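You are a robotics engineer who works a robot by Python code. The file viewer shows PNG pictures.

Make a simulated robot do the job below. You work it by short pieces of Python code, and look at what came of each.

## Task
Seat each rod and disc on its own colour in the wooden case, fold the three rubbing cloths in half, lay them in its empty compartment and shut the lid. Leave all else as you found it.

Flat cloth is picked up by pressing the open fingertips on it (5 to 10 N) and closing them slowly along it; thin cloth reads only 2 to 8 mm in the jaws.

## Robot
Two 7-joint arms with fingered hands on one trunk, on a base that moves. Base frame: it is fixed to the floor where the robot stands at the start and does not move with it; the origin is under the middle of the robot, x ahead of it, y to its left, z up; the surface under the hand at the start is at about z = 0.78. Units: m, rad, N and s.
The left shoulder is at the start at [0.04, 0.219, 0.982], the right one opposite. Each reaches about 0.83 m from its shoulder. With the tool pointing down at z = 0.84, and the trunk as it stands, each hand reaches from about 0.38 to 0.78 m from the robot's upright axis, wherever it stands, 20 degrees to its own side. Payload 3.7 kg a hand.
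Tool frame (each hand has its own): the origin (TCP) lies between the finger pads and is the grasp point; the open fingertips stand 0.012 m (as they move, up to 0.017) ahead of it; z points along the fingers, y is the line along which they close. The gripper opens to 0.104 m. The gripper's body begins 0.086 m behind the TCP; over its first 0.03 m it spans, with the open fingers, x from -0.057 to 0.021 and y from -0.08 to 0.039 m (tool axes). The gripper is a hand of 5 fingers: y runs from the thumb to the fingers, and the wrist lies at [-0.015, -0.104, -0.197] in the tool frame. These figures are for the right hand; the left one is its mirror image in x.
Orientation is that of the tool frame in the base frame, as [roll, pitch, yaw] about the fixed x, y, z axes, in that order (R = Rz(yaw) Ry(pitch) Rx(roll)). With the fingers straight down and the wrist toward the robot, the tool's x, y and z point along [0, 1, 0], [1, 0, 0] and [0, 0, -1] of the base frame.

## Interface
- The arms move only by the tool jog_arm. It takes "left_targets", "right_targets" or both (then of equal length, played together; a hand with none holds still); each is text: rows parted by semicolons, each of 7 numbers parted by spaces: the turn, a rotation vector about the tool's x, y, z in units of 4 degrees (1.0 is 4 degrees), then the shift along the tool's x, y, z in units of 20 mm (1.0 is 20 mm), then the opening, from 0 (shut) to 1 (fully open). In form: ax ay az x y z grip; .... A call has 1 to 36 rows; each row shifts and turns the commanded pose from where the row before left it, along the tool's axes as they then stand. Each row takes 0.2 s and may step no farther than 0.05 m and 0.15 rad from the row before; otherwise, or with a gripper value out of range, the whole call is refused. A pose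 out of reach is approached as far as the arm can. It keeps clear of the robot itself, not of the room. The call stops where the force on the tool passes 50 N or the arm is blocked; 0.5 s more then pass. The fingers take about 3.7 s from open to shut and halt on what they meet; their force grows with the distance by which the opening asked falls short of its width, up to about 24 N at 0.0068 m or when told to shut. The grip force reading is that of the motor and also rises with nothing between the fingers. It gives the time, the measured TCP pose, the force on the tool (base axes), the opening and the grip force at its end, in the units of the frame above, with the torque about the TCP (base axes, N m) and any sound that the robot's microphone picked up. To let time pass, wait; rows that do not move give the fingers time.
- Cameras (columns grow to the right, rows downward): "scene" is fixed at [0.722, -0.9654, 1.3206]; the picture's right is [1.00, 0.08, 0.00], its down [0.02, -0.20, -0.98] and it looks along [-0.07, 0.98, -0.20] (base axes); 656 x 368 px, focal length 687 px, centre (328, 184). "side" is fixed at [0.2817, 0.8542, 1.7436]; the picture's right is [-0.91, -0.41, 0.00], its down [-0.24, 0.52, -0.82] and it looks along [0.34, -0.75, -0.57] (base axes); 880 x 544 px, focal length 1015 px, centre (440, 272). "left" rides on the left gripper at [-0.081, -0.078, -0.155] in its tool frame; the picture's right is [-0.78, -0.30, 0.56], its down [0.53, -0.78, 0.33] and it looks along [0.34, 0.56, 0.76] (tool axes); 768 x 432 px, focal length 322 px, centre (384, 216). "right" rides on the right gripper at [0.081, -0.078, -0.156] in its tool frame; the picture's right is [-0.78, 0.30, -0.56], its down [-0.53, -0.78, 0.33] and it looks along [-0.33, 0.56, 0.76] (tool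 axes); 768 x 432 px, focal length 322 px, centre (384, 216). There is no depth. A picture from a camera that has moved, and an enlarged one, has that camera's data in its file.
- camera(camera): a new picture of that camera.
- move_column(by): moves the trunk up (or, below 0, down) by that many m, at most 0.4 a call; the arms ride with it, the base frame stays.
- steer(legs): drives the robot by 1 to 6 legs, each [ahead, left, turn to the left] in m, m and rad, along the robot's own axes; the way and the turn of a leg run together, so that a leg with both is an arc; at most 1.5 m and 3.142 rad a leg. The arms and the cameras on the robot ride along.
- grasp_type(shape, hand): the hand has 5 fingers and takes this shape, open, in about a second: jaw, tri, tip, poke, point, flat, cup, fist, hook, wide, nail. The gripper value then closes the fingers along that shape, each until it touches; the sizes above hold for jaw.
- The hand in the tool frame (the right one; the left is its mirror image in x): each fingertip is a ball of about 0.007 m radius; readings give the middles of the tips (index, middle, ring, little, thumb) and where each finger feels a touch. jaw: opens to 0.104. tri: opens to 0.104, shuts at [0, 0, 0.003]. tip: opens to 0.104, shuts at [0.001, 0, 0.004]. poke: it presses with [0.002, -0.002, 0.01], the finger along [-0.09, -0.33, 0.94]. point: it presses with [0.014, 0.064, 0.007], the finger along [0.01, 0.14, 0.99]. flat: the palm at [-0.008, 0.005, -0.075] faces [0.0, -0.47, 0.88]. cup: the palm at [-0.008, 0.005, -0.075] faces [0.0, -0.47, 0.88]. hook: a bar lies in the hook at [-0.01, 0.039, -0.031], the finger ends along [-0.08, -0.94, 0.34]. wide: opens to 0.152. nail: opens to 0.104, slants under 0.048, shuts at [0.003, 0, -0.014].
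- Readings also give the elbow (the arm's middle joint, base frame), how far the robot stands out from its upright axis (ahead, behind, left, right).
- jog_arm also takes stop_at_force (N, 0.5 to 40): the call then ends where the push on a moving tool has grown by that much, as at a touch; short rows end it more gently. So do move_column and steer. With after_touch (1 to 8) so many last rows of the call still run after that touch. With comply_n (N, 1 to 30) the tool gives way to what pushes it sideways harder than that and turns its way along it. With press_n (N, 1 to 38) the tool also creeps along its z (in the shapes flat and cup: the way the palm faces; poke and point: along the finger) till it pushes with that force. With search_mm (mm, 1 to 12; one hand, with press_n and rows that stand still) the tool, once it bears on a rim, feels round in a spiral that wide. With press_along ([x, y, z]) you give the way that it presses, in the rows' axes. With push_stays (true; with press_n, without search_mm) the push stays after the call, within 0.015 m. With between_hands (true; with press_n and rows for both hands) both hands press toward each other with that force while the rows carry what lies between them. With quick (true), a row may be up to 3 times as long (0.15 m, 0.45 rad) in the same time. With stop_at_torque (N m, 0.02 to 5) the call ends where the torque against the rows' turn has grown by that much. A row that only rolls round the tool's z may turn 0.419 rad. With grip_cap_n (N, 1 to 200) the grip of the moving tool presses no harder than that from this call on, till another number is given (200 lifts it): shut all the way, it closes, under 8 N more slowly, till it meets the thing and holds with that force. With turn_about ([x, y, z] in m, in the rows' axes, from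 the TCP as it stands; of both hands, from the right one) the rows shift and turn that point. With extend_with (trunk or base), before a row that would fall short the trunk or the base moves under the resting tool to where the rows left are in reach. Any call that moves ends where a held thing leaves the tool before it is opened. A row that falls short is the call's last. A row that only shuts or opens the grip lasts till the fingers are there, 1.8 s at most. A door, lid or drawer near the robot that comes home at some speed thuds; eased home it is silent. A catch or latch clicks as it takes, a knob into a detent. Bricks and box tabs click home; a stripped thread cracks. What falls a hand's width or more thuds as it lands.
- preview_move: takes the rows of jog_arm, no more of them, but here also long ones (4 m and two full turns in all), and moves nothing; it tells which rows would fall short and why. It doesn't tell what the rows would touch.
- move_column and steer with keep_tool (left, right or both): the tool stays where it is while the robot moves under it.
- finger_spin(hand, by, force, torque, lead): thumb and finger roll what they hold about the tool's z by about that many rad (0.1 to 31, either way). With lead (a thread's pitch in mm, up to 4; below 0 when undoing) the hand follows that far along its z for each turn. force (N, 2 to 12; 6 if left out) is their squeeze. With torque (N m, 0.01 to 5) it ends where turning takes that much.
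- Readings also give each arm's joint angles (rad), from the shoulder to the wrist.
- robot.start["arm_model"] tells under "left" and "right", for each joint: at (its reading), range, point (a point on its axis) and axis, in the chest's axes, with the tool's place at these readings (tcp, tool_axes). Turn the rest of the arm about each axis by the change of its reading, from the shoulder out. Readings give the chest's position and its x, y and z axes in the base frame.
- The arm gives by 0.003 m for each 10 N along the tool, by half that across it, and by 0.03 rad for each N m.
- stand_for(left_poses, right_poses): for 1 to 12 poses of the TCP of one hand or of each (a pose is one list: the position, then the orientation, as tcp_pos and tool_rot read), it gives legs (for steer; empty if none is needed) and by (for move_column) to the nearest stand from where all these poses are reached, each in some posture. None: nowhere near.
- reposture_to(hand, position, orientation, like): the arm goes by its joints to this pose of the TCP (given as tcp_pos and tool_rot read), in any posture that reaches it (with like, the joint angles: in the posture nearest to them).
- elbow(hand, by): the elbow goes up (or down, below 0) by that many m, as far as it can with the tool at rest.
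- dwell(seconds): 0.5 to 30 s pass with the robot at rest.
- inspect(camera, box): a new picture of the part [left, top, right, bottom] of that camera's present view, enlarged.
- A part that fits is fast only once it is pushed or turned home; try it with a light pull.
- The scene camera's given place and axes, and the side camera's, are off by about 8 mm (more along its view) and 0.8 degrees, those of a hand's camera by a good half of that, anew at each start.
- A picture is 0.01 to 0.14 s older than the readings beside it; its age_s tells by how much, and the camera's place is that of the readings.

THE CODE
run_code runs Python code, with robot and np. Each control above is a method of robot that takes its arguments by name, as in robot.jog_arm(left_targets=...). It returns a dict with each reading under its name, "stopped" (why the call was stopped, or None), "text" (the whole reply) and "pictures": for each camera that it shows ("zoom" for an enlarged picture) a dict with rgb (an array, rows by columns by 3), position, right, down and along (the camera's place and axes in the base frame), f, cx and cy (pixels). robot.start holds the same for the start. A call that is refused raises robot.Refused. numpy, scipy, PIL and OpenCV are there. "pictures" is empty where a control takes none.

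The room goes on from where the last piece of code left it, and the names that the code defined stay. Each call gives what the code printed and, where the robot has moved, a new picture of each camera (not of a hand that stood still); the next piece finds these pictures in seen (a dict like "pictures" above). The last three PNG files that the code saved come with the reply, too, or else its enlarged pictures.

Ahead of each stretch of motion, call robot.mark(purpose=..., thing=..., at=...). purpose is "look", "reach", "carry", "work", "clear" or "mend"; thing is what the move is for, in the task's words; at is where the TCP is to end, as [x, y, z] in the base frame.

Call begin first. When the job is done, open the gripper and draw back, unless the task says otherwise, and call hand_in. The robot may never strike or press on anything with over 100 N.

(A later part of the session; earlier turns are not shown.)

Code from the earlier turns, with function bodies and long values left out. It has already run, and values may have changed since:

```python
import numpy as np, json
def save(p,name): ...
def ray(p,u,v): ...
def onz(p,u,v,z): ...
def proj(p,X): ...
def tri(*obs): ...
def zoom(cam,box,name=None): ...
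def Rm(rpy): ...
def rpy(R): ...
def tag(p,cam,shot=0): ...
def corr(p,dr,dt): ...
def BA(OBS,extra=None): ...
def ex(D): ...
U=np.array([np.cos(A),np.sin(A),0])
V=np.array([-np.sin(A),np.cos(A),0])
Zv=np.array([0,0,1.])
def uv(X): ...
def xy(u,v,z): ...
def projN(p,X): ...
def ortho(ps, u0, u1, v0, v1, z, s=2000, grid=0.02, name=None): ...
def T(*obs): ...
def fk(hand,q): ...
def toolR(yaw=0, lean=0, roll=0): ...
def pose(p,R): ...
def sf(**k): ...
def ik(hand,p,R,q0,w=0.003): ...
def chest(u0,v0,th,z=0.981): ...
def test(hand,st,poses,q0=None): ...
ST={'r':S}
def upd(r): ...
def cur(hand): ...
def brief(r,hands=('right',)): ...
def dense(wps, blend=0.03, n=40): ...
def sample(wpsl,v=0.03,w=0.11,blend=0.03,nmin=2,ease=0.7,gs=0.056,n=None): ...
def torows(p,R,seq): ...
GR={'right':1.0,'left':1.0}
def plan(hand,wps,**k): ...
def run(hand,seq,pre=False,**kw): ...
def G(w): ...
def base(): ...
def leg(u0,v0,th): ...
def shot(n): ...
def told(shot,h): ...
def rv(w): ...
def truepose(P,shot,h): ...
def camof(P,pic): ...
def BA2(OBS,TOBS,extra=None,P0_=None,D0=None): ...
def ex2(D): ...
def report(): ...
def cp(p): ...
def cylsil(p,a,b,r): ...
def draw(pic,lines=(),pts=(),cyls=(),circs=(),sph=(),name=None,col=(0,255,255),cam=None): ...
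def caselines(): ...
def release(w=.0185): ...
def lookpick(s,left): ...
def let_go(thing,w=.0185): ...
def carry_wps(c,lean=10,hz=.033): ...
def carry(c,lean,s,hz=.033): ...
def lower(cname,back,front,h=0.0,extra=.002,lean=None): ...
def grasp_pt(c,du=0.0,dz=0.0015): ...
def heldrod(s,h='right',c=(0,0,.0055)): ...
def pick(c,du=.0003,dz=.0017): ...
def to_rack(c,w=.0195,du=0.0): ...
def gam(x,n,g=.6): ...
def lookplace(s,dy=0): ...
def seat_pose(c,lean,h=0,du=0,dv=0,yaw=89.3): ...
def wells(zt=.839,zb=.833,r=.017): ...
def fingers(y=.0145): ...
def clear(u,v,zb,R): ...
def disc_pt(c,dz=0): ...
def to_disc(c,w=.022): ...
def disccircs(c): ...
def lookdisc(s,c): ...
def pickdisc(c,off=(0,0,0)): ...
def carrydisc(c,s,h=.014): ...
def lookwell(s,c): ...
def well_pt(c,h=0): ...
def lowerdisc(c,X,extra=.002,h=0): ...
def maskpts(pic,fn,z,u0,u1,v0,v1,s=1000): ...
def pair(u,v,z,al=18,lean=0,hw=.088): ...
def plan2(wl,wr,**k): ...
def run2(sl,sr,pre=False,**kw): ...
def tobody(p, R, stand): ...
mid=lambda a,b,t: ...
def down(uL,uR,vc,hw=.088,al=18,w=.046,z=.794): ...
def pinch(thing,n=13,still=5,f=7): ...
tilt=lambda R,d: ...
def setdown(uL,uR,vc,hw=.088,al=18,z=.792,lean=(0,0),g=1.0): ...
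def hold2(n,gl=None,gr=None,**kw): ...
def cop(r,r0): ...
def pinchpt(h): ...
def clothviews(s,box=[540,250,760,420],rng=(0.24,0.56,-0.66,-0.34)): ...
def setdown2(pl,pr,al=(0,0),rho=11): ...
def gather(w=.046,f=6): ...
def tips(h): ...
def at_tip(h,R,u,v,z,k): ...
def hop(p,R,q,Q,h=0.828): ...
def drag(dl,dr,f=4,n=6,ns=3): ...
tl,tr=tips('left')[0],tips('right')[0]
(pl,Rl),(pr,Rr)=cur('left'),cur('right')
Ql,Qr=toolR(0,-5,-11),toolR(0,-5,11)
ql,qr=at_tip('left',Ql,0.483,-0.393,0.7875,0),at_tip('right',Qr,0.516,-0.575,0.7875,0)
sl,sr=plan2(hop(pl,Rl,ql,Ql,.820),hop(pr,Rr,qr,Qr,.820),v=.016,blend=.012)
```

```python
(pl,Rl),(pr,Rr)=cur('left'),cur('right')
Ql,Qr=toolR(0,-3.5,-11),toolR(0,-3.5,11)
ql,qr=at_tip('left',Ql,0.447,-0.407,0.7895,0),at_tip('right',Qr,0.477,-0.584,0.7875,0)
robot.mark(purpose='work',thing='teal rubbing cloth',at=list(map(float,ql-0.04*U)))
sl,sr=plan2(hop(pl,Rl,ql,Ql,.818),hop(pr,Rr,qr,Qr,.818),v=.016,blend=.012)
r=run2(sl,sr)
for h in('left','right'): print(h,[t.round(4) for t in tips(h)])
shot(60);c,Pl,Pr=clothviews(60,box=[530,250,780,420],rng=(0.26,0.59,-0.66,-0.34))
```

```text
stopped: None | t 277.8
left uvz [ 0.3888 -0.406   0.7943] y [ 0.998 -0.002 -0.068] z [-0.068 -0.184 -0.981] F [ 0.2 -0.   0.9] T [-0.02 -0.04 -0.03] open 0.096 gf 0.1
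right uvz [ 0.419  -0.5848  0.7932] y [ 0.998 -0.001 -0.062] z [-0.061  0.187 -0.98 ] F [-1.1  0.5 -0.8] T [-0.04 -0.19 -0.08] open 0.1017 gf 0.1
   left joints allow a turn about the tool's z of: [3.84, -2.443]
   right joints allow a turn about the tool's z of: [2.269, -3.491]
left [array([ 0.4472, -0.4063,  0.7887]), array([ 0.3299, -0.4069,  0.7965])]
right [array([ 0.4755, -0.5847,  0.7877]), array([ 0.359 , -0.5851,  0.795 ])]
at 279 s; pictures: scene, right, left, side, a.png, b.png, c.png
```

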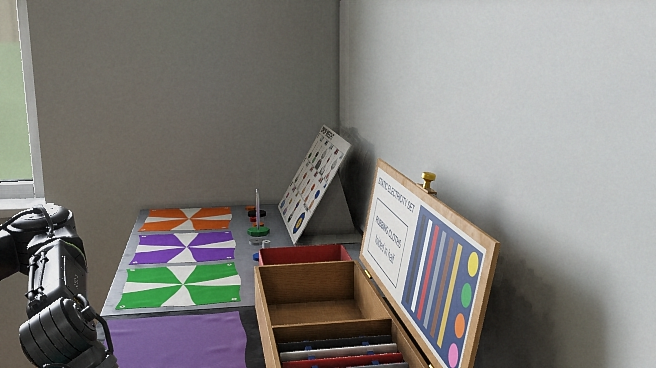

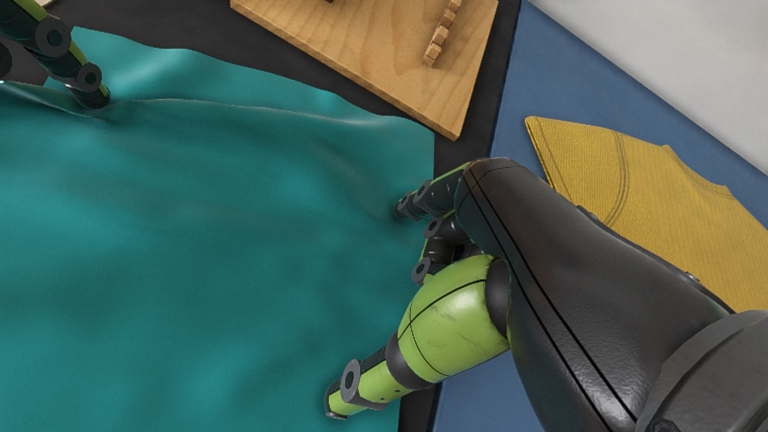

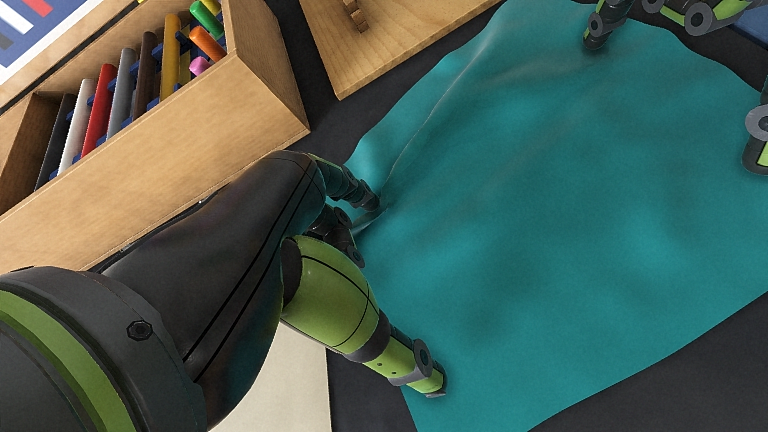

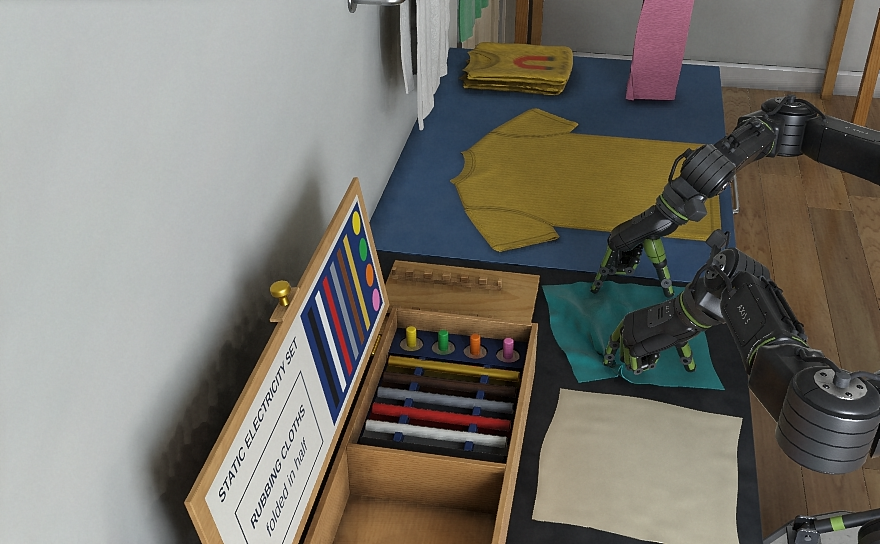

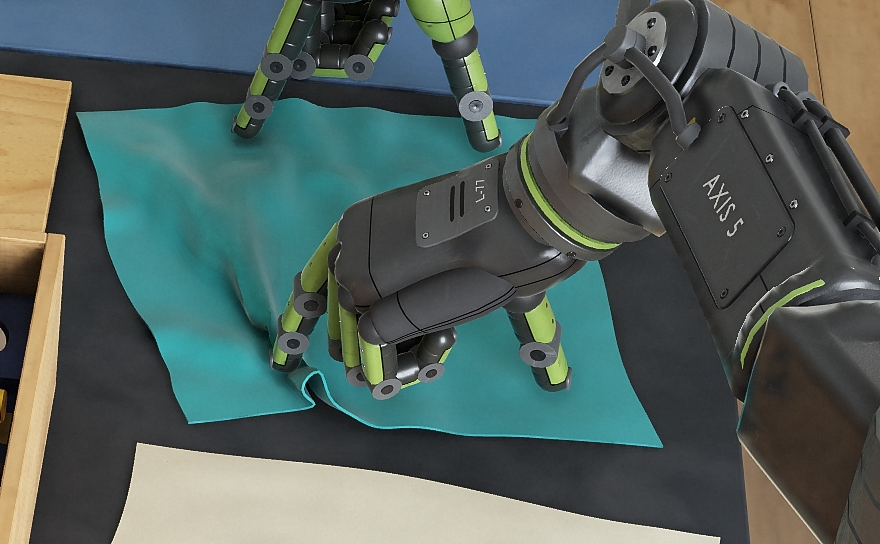

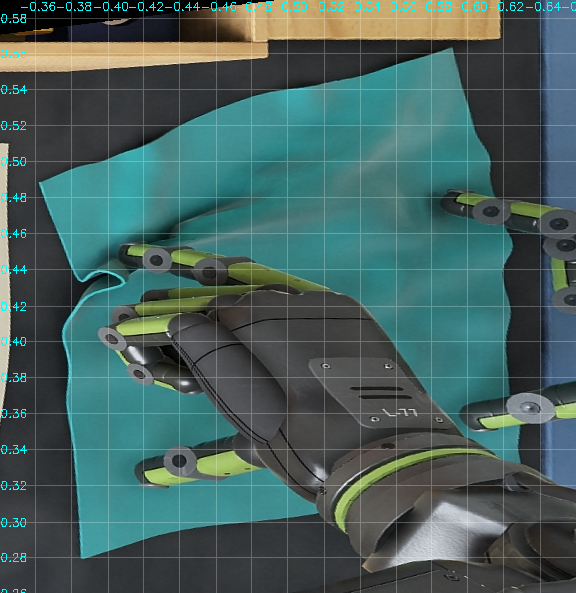

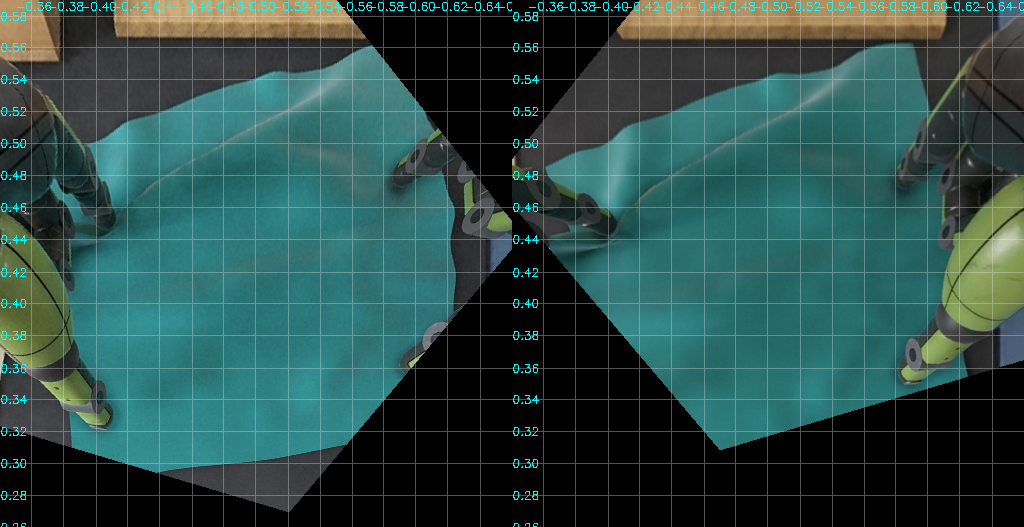

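```python
def dragv(dl,dr,f=3,n=6,ns=2):
    (pl,Rl),(pr,Rr)=cur('left'),cur('right')
    t=np.arange(1,n+1)/n;t=t-.2*np.sin(2*np.pi*t)/(2*np.pi)
    Dl,Dr=dl[0]*U+dl[1]*V,dr[0]*U+dr[1]*V
    sl=[(pl,Rl,GR['left'])]*ns+[(pl+Dl*x,Rl,GR['left']) for x in t];sr=[(pr,Rr,GR['right'])]*ns+[(pr+Dr*x,Rr,GR['right']) for x in t]
    r=run2(sl,sr,press_n=f)
    for h in('left','right'): print(h,[t.round(4) for t in tips(h)])
    return r
r=dragv((-.04,-.003),(-.04,-.004),f=2.5,ns=3)
shot(61);c,Pl,Pr=clothviews(61,box=[530,250,780,420],rng=(0.26,0.59,-0.66,-0.34))
```

```text
stopped: None | t 283.0
left uvz [ 0.3483 -0.4092  0.7927] y [ 0.998 -0.001 -0.068] z [-0.067 -0.185 -0.98 ] F [-0.7 -0.1  0.9] T [ 0.02 -0.06  0.  ] open 0.0993 gf 0.1
right uvz [ 0.3786 -0.588   0.7904] y [ 0.998 -0.002 -0.058] z [-0.056  0.189 -0.98 ] F [1.5 0.3 2.7] T [-0.03 -0.32 -0.05] open 0.0967 gf 0.0
   left joints allow a turn about the tool's z of: [4.189, -1.745]
   right joints allow a turn about the tool's z of: [1.92, -3.84]
left [array([ 0.4068, -0.4094,  0.7871]), array([ 0.2894, -0.4101,  0.7949])]
right [array([ 0.4371, -0.5875,  0.7853]), array([ 0.3186, -0.5883,  0.7919])]
at 284 s; pictures: scene, right, left, side, a.png, b.png, c.png
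```

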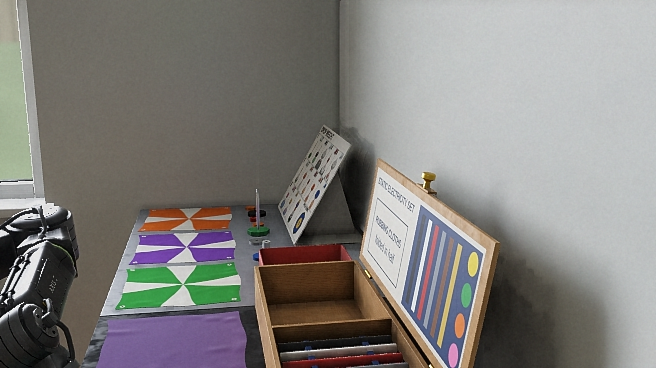

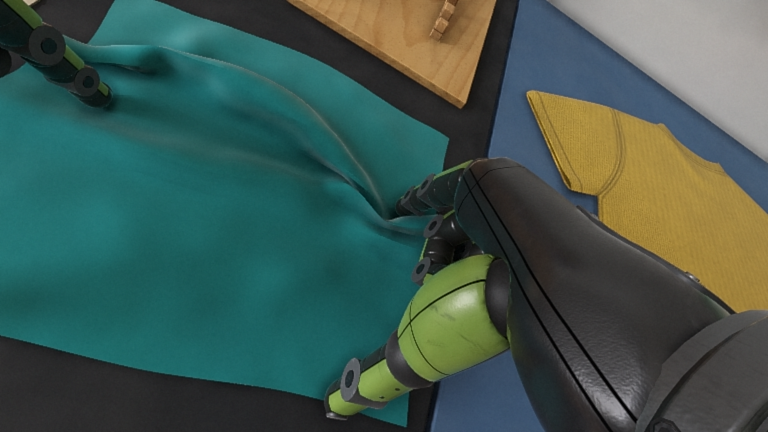

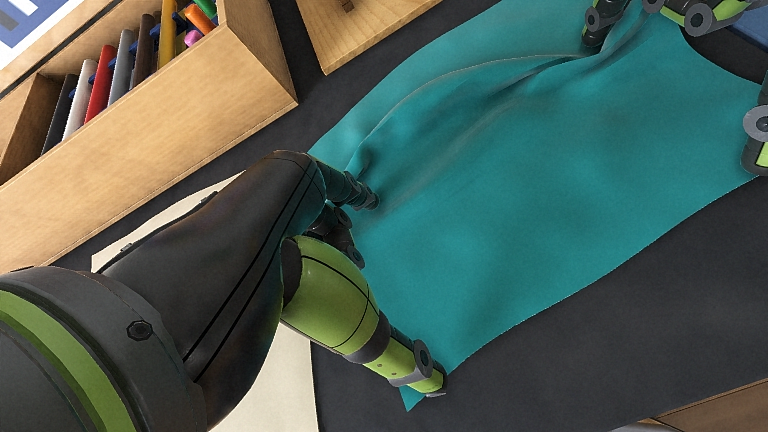

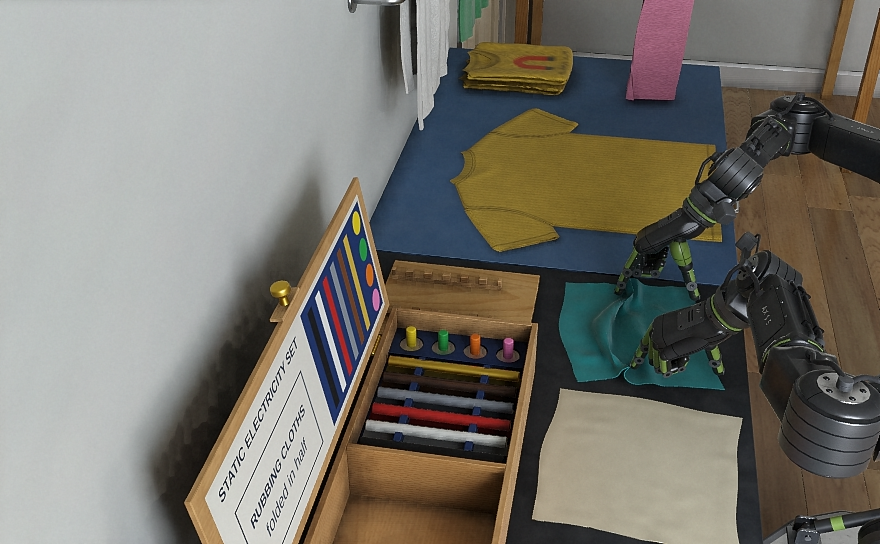

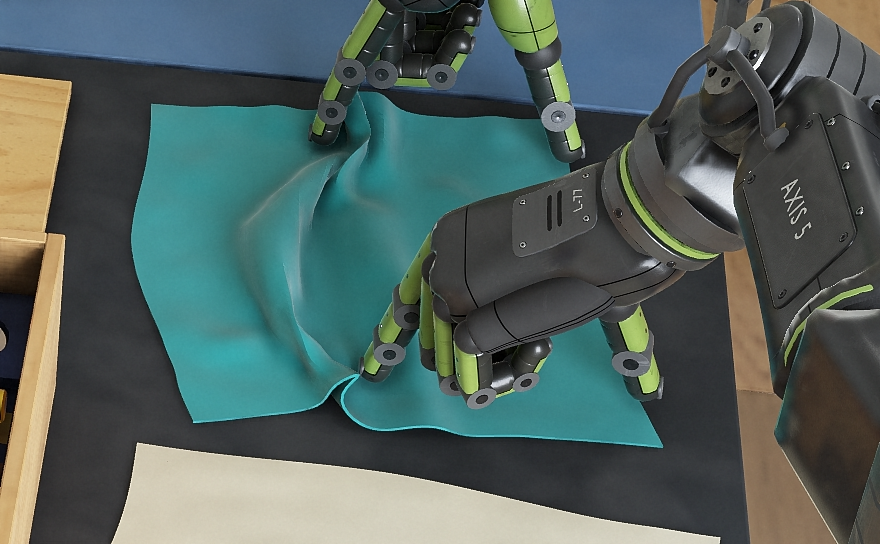

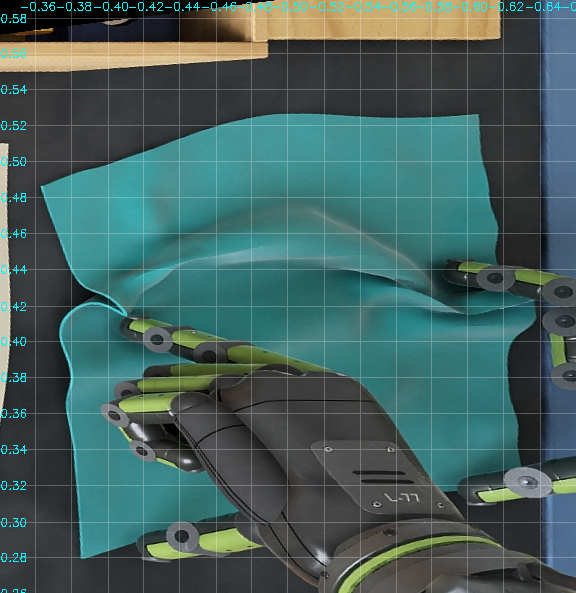

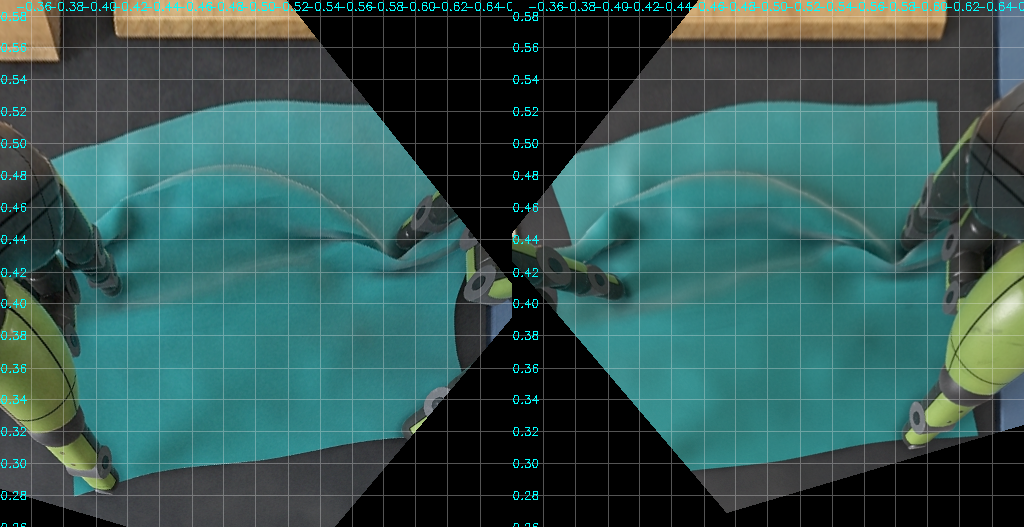

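```python
pl,Rl=cur('left')
Ql=toolR(0,-3,-11)
ql=at_tip('left',Ql,0.482,-0.400,0.7862,0)
robot.mark(purpose='mend',thing='teal rubbing cloth',at=list(map(float,ql+0.042*U)))
r=run('left',plan('left',hop(pl,Rl,ql,Ql,.826),v=.016,blend=.012))
def drag1(h,d,f=3,n=6,ns=2):
    p,R=cur(h);t=np.arange(1,n+1)/n;t=t-.2*np.sin(2*np.pi*t)/(2*np.pi)
    r=run(h,[(p,R,GR[h])]*ns+[(p+(d[0]*U+d[1]*V)*x,R,GR[h]) for x in t],press_n=f)
    print(h,[t.round(4) for t in tips(h)]);return r
print([t.round(4) for t in tips('left')])
r=drag1('left',(.042,.002),f=3)
shot(62);c,Pl,Pr=clothviews(62,box=[530,250,780,420],rng=(0.26,0.59,-0.66,-0.34))
```

```text
stopped: None | t 287.2
left uvz [ 0.4245 -0.3991  0.7933] y [ 0.999  0.002 -0.053] z [-0.051 -0.192 -0.98 ] F [-0.4  0.2  0.2] T [-0.01 -0.06  0.  ] open 0.0993 gf 0.2
   left joints allow a turn about the tool's z of: [3.491, -2.269]
[array([ 0.482 , -0.3996,  0.7884]), array([ 0.3656, -0.4003,  0.7946])]
stopped: None | t 289.4
left uvz [ 0.465  -0.3984  0.7901] y [ 0.999  0.    -0.047] z [-0.046 -0.192 -0.98 ] F [-2.  -0.5  2.6] T [ 0.02 -0.13 -0.03] open 0.104 gf 0.1
   left joints allow a turn about the tool's z of: [2.269, -2.094]
left [array([ 0.5245, -0.3984,  0.7849]), array([ 0.4054, -0.398 ,  0.7908])]
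at 290 s; pictures: scene, right, left, side, a.png, b.png, c.png
```

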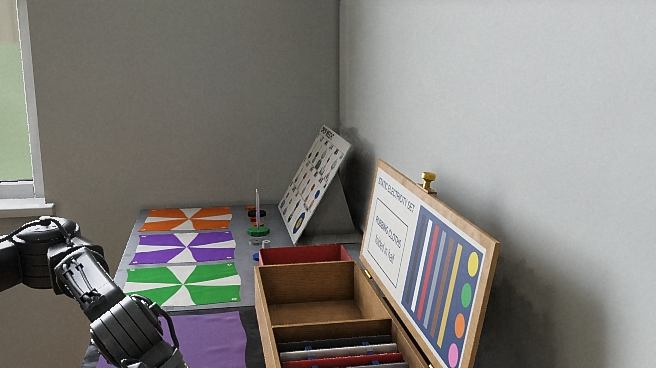

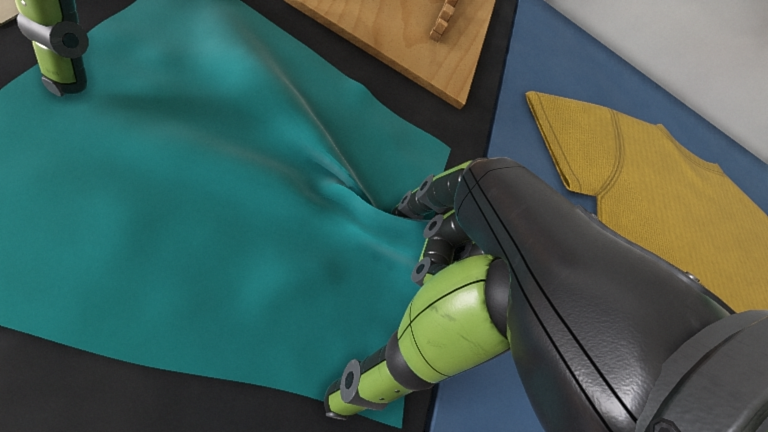

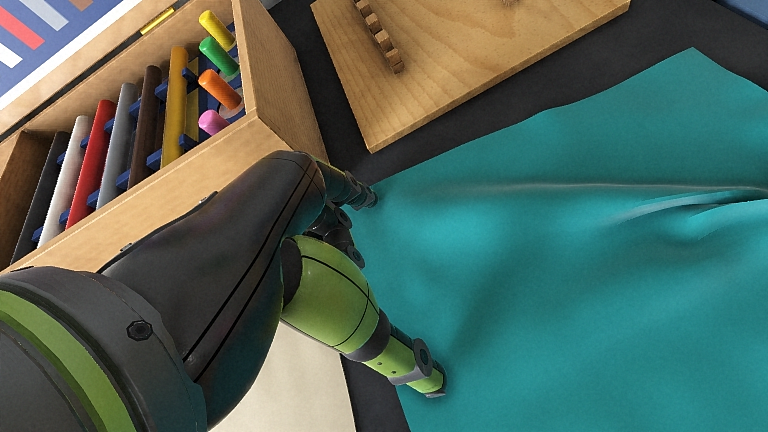

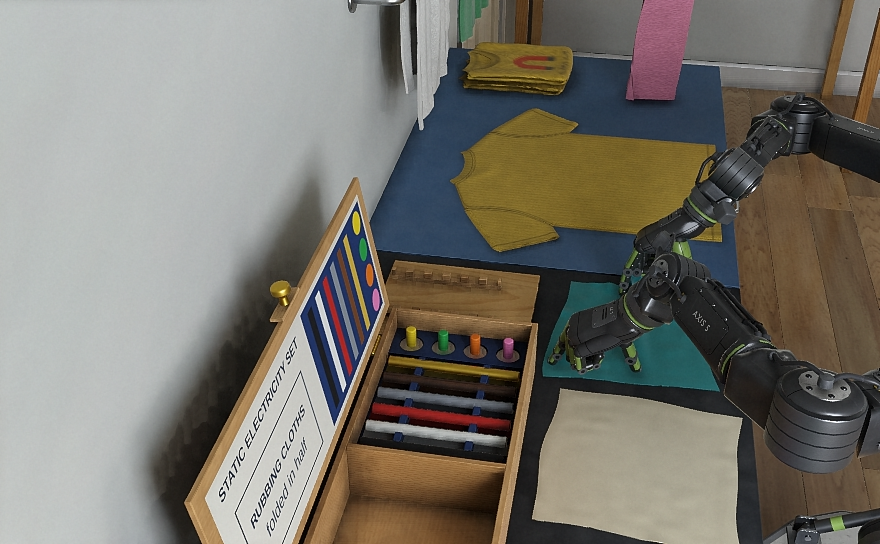

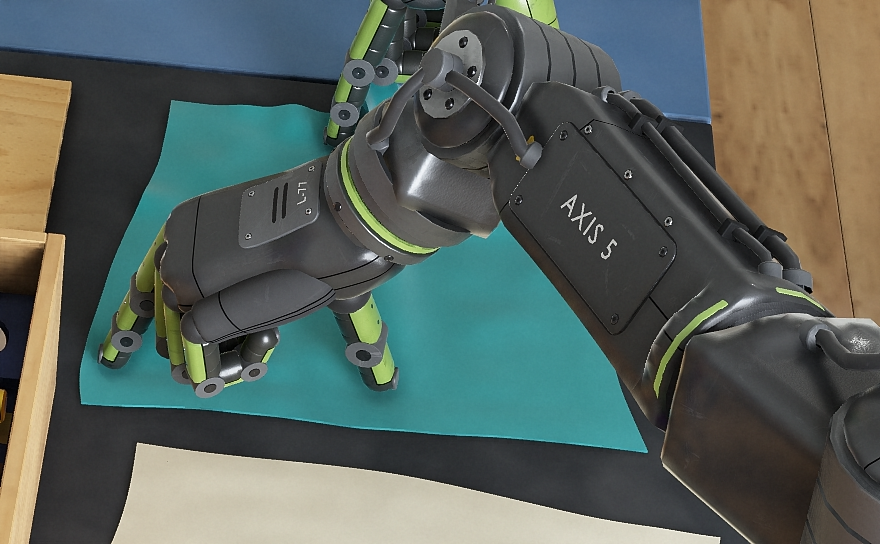

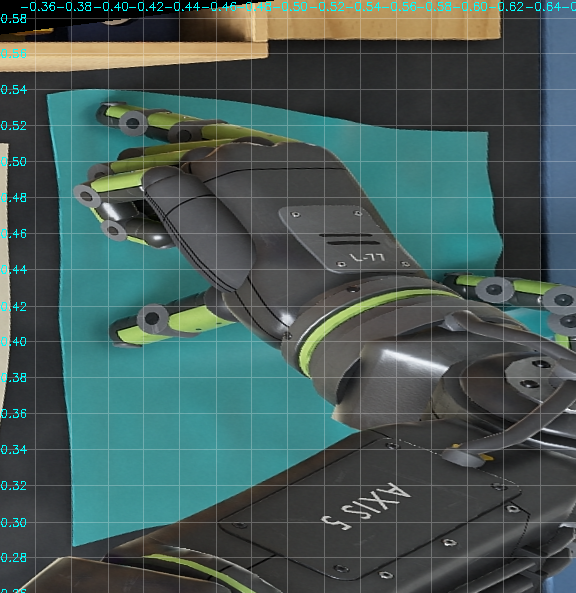

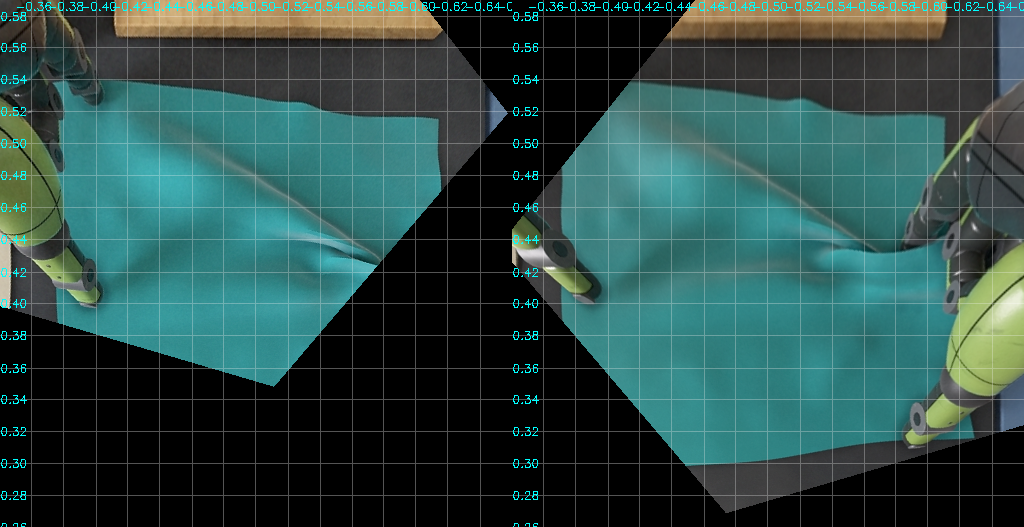

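```python
pl,Rl=cur('left')
Ql=toolR(0,-3.5,-11)
ql=at_tip('left',Ql,0.450,-0.407,0.7855,0)
robot.mark(purpose='work',thing='teal rubbing cloth',at=list(map(float,ql-0.042*U)))
r=run('left',plan('left',hop(pl,Rl,ql,Ql,.808),v=.016,blend=.008))
print([t.round(4) for t in tips('left')])
r=drag1('left',(-.043,0),f=3,ns=3)
print([t.round(4) for t in tips('right')])
shot(63);c,Pl,Pr=clothviews(63,box=[530,250,780,420],rng=(0.26,0.59,-0.66,-0.34))
```

```text
stopped: None | t 292.4
left uvz [ 0.3919 -0.4065  0.7923] y [ 0.998  0.006 -0.061] z [-0.059 -0.191 -0.98 ] F [-0.4  0.9  2.2] T [-0.02 -0.16  0.02] open 0.1 gf 0.1
   left joints allow a turn about the tool's z of: [3.84, -2.443]
[array([ 0.447 , -0.4069,  0.7846]), array([ 0.3323, -0.4064,  0.7938])]
stopped: None | t 294.7
left uvz [ 0.35   -0.4063  0.7912] y [ 0.998  0.005 -0.057] z [-0.055 -0.193 -0.98 ] F [ 1.7 -0.   2.6] T [-0.04 -0.19 -0.03] open 0.0976 gf 0.1
   left joints allow a turn about the tool's z of: [4.189, -1.745]
left [array([ 0.4083, -0.4074,  0.7864]), array([ 0.2903, -0.4062,  0.7925])]
[array([ 0.43  , -0.5872,  0.7853]), array([ 0.3192, -0.5886,  0.7928])]
at 296 s; pictures: scene, left, side, a.png, b.png, c.png
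```

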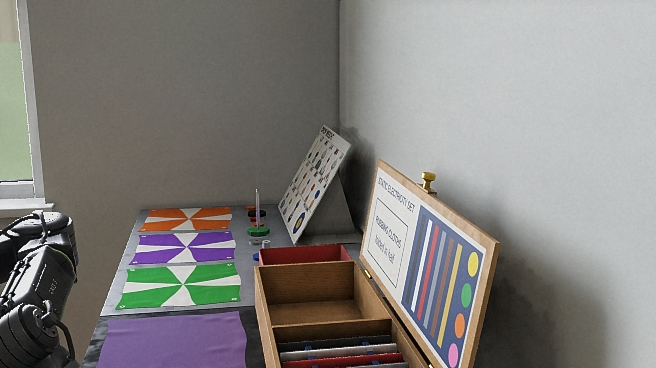

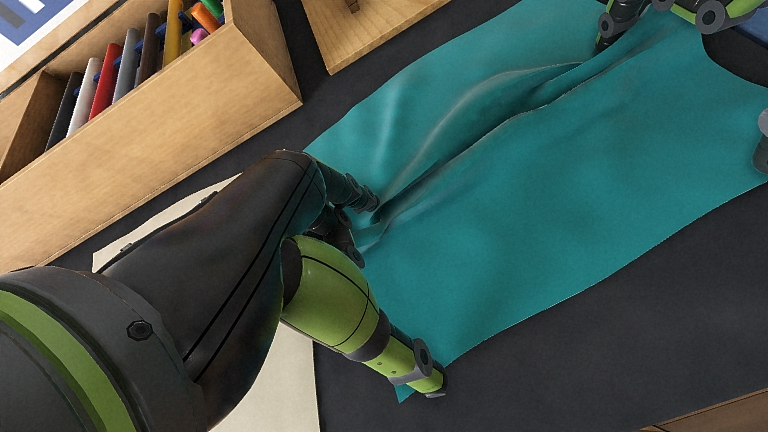

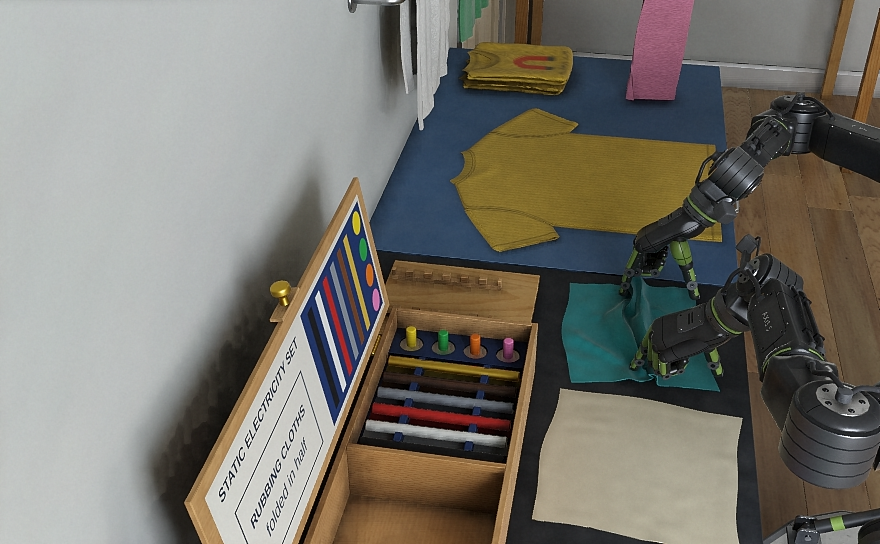

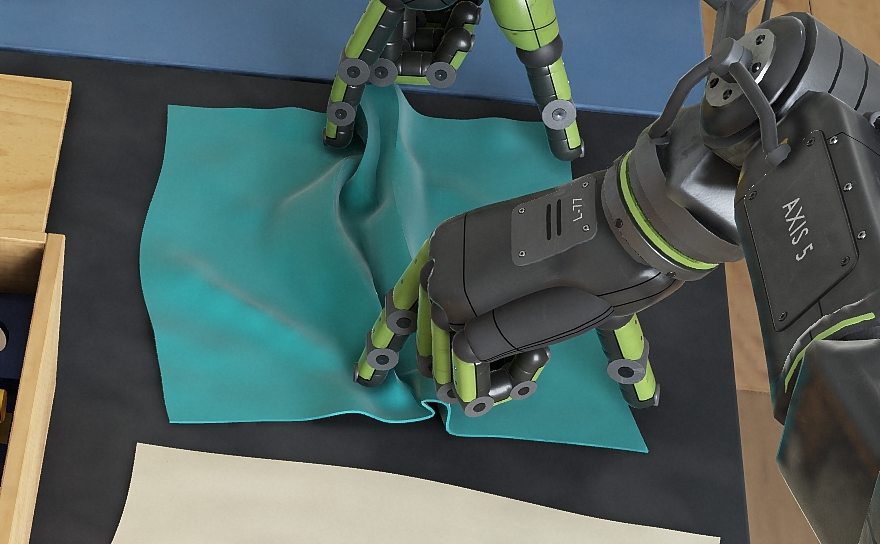

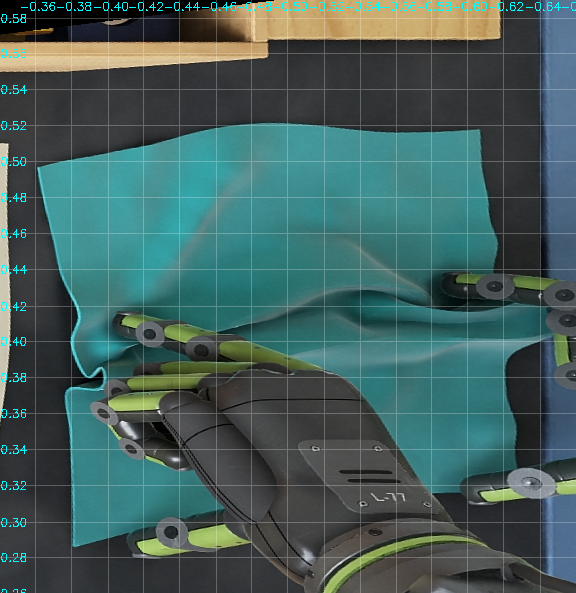

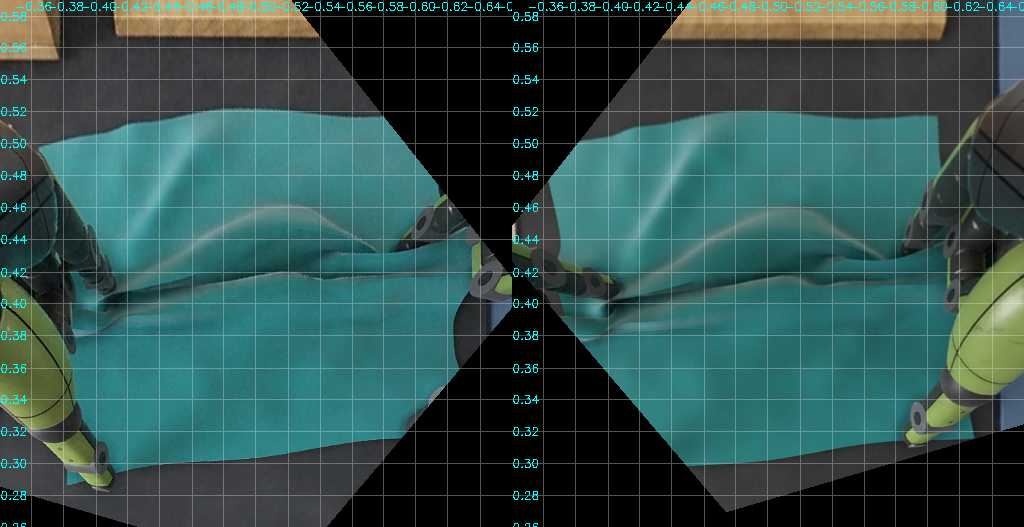

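```python
(pl,Rl),(pr,Rr)=cur('left'),cur('right')
Ql,Qr=toolR(0,0,-11),toolR(0,0,11)
ql,qr=xy(0.403,-0.406,0.798),xy(0.420,-0.588,0.798)
robot.mark(purpose='reach',thing='teal rubbing cloth',at=list(map(float,ql)))
def closein(p,R,q,Q,n=10,g1=G(.05),up=.006):
    out=[]
    for i in range(1,n+1):
        t=i/n;s=1-(1-t)**1.4
        x=p+(q-p)*s;x[2]=p[2]+(q[2]-p[2])*min(1,i/2)+.002*np.sin(np.pi*t)
        out.append((x,mid(R,Q,t),1+(g1-1)*t))
    return out
r=run2(closein(pl,Rl,ql,Ql),closein(pr,Rr,qr,Qr))
for h in('left','right'): print(h,[t.round(4) for t in tips(h)],ST['r'][h+'_fingertips'][0],ST['r'][h+'_fingertips'][4])
shot(64);c,Pl,Pr=clothviews(64,box=[530,250,780,420],rng=(0.26,0.59,-0.66,-0.34))
```

```text
stopped: None | t 298.6
left uvz [ 0.4017 -0.4066  0.7954] y [ 1.    -0.005 -0.008] z [-0.009 -0.188 -0.982] F [-0.4  0.2  0. ] T [-0.02 -0.06 -0.02] open 0.0527 gf 4.2
right uvz [ 0.4197 -0.5879  0.7948] y [ 1.    -0.001 -0.014] z [-0.014  0.191 -0.982] F [-1.  -0.1 -0.1] T [ 0.02 -0.14 -0.04] open 0.0534 gf 4.0
   left joints allow a turn about the tool's z of: [3.84, -1.92]
   right joints allow a turn about the tool's z of: [2.443, -3.665]
left [array([ 0.4348, -0.4077,  0.7914]), array([ 0.3679, -0.4072,  0.7934])] [-0.0002, 0.0332, 0.0038] [-0.0003, -0.0338, 0.0024]
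right [array([ 0.4521, -0.5872,  0.7901]), array([ 0.3851, -0.5869,  0.7927])] [-0.0001, 0.0325, 0.0043] [0.0005, -0.0345, 0.0027]
at 299 s; pictures: scene, right, left, side, a.png, b.png, c.png
```

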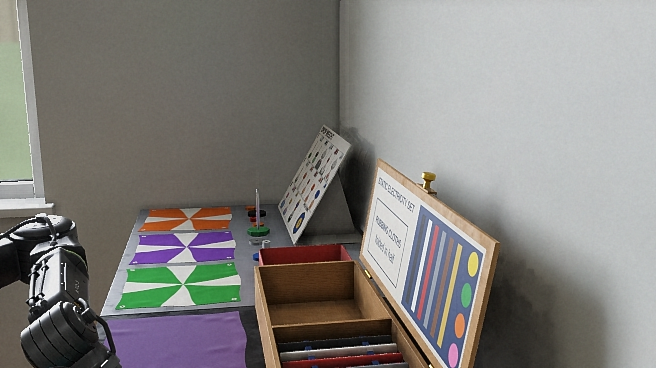

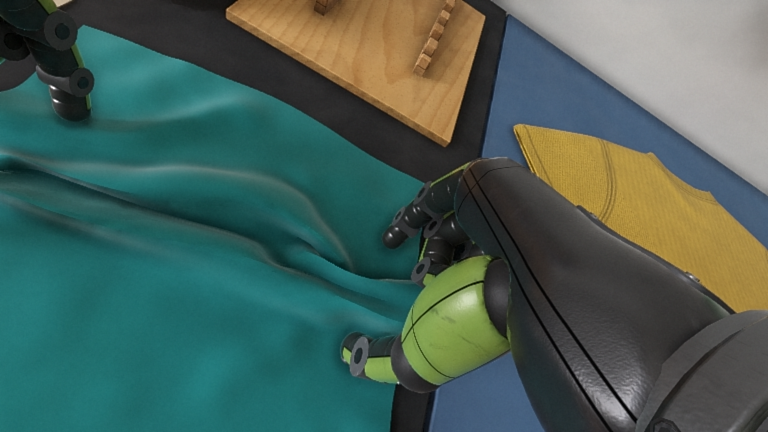

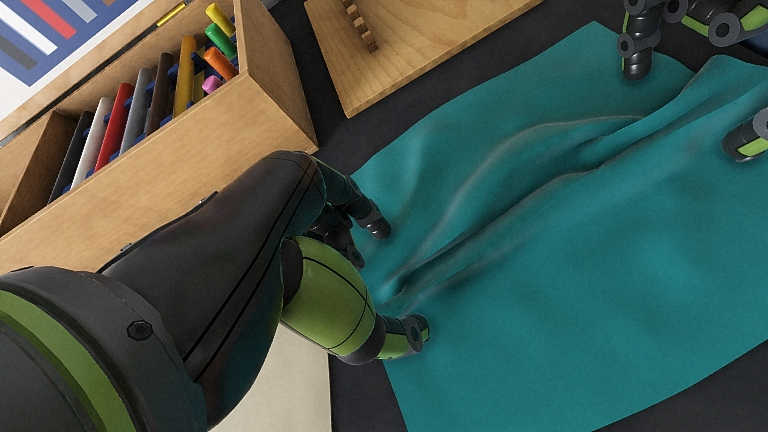

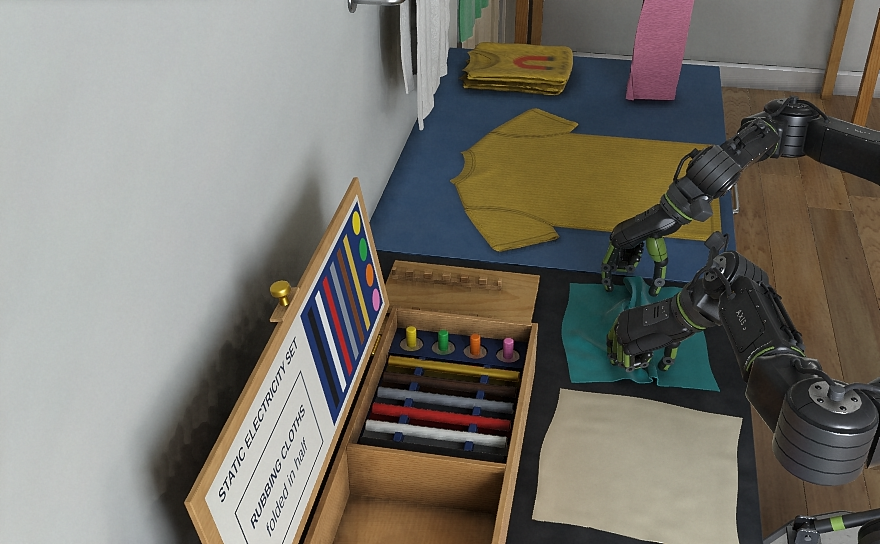

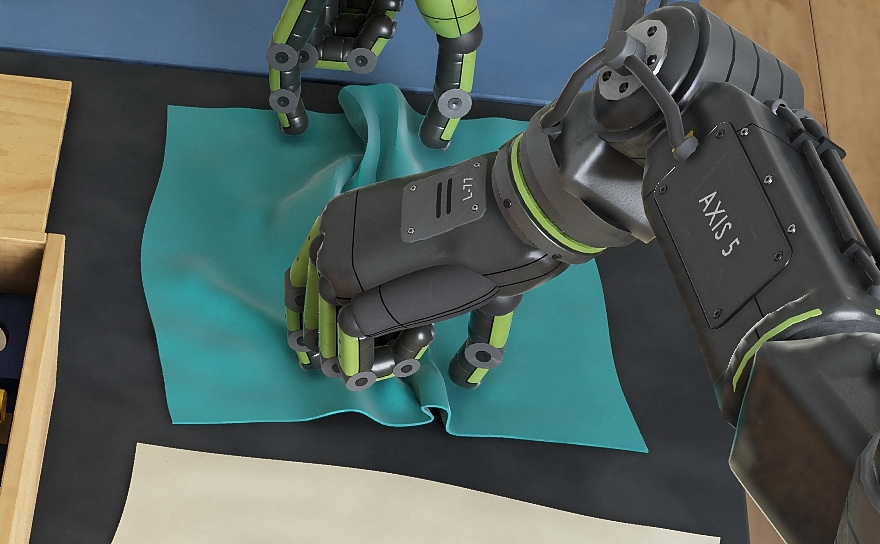

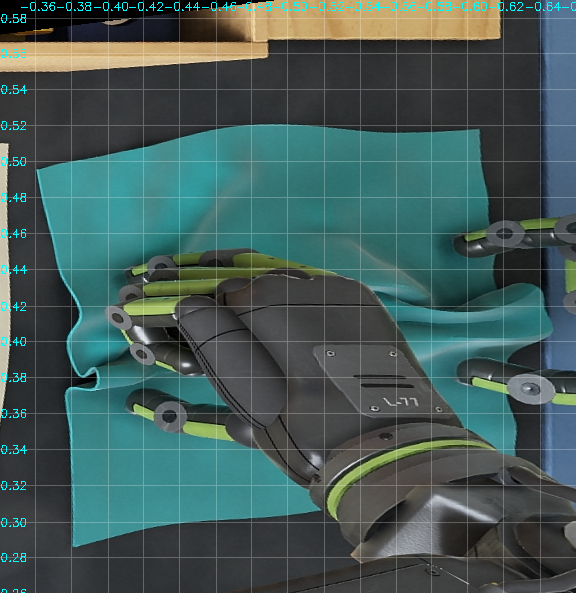

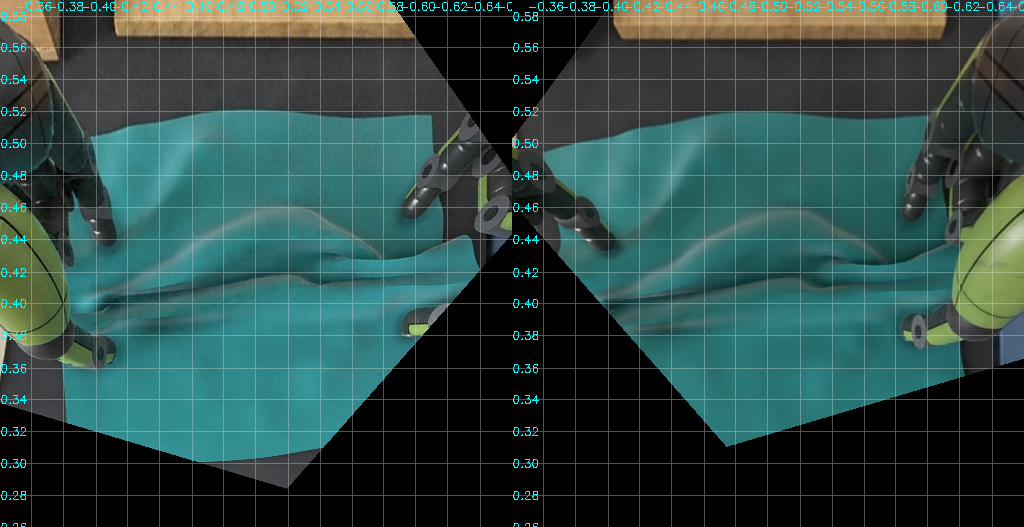

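```python
(pl,Rl),(pr,Rr)=cur('left'),cur('right')
Ql,Qr=toolR(0,1,-11),toolR(0,1,11)
ql,qr=xy(0.402,-0.4066,0.7910),xy(0.419,-0.588,0.7912)
robot.mark(purpose='work',thing='teal rubbing cloth',at=list(map(float,ql)))
g=GR['left']
sl=[(pl+(ql-pl)*.6,Ql,g),(ql,Ql,g),(ql,Ql,0)]+[(ql,Ql,0)]*3
sr=[(pr+(qr-pr)*.6,Qr,g),(qr,Qr,g),(qr,Qr,0)]+[(qr,Qr,0)]*3
r=run2(sl,sr,grip_cap_n=7)
for h in('left','right'): print(h,[t.round(4) for t in tips(h)],ST['r'][h+'_fingertips'][0],ST['r'][h+'_fingertips'][4])
shot(65);c,Pl,Pr=clothviews(65,box=[530,250,780,420],rng=(0.26,0.59,-0.66,-0.34))
```

```text
stopped: None | t 302.6
left uvz [ 0.4019 -0.4062  0.7923] y [1.    0.006 0.015] z [ 0.016 -0.191 -0.982] F [-1.2  1.   2.5] T [-0.01 -0.04  0.  ] open 0.0 gf 7.2
right uvz [ 0.4186 -0.588   0.7918] y [ 1.    -0.     0.019] z [ 0.019  0.193 -0.981] F [-1.2  0.1  0. ] T [-0.02 -0.15 -0.06] open 0.0 gf 7.4
   left joints allow a turn about the tool's z of: [3.84, -1.92]
   right joints allow a turn about the tool's z of: [2.094, -3.665]
left [array([ 0.4039, -0.4119,  0.7889]), array([ 0.3882, -0.4079,  0.7883])] [-0.0049, 0.0019, 0.0044] [-0.0008, -0.0137, 0.004]
right [array([ 0.4222, -0.5845,  0.788 ]), array([ 0.4083, -0.5863,  0.7886])] [0.0027, 0.0035, 0.0045] [0.0011, -0.0104, 0.0033]
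at 303 s; pictures: scene, right, left, side, a.png, b.png, c.png
```

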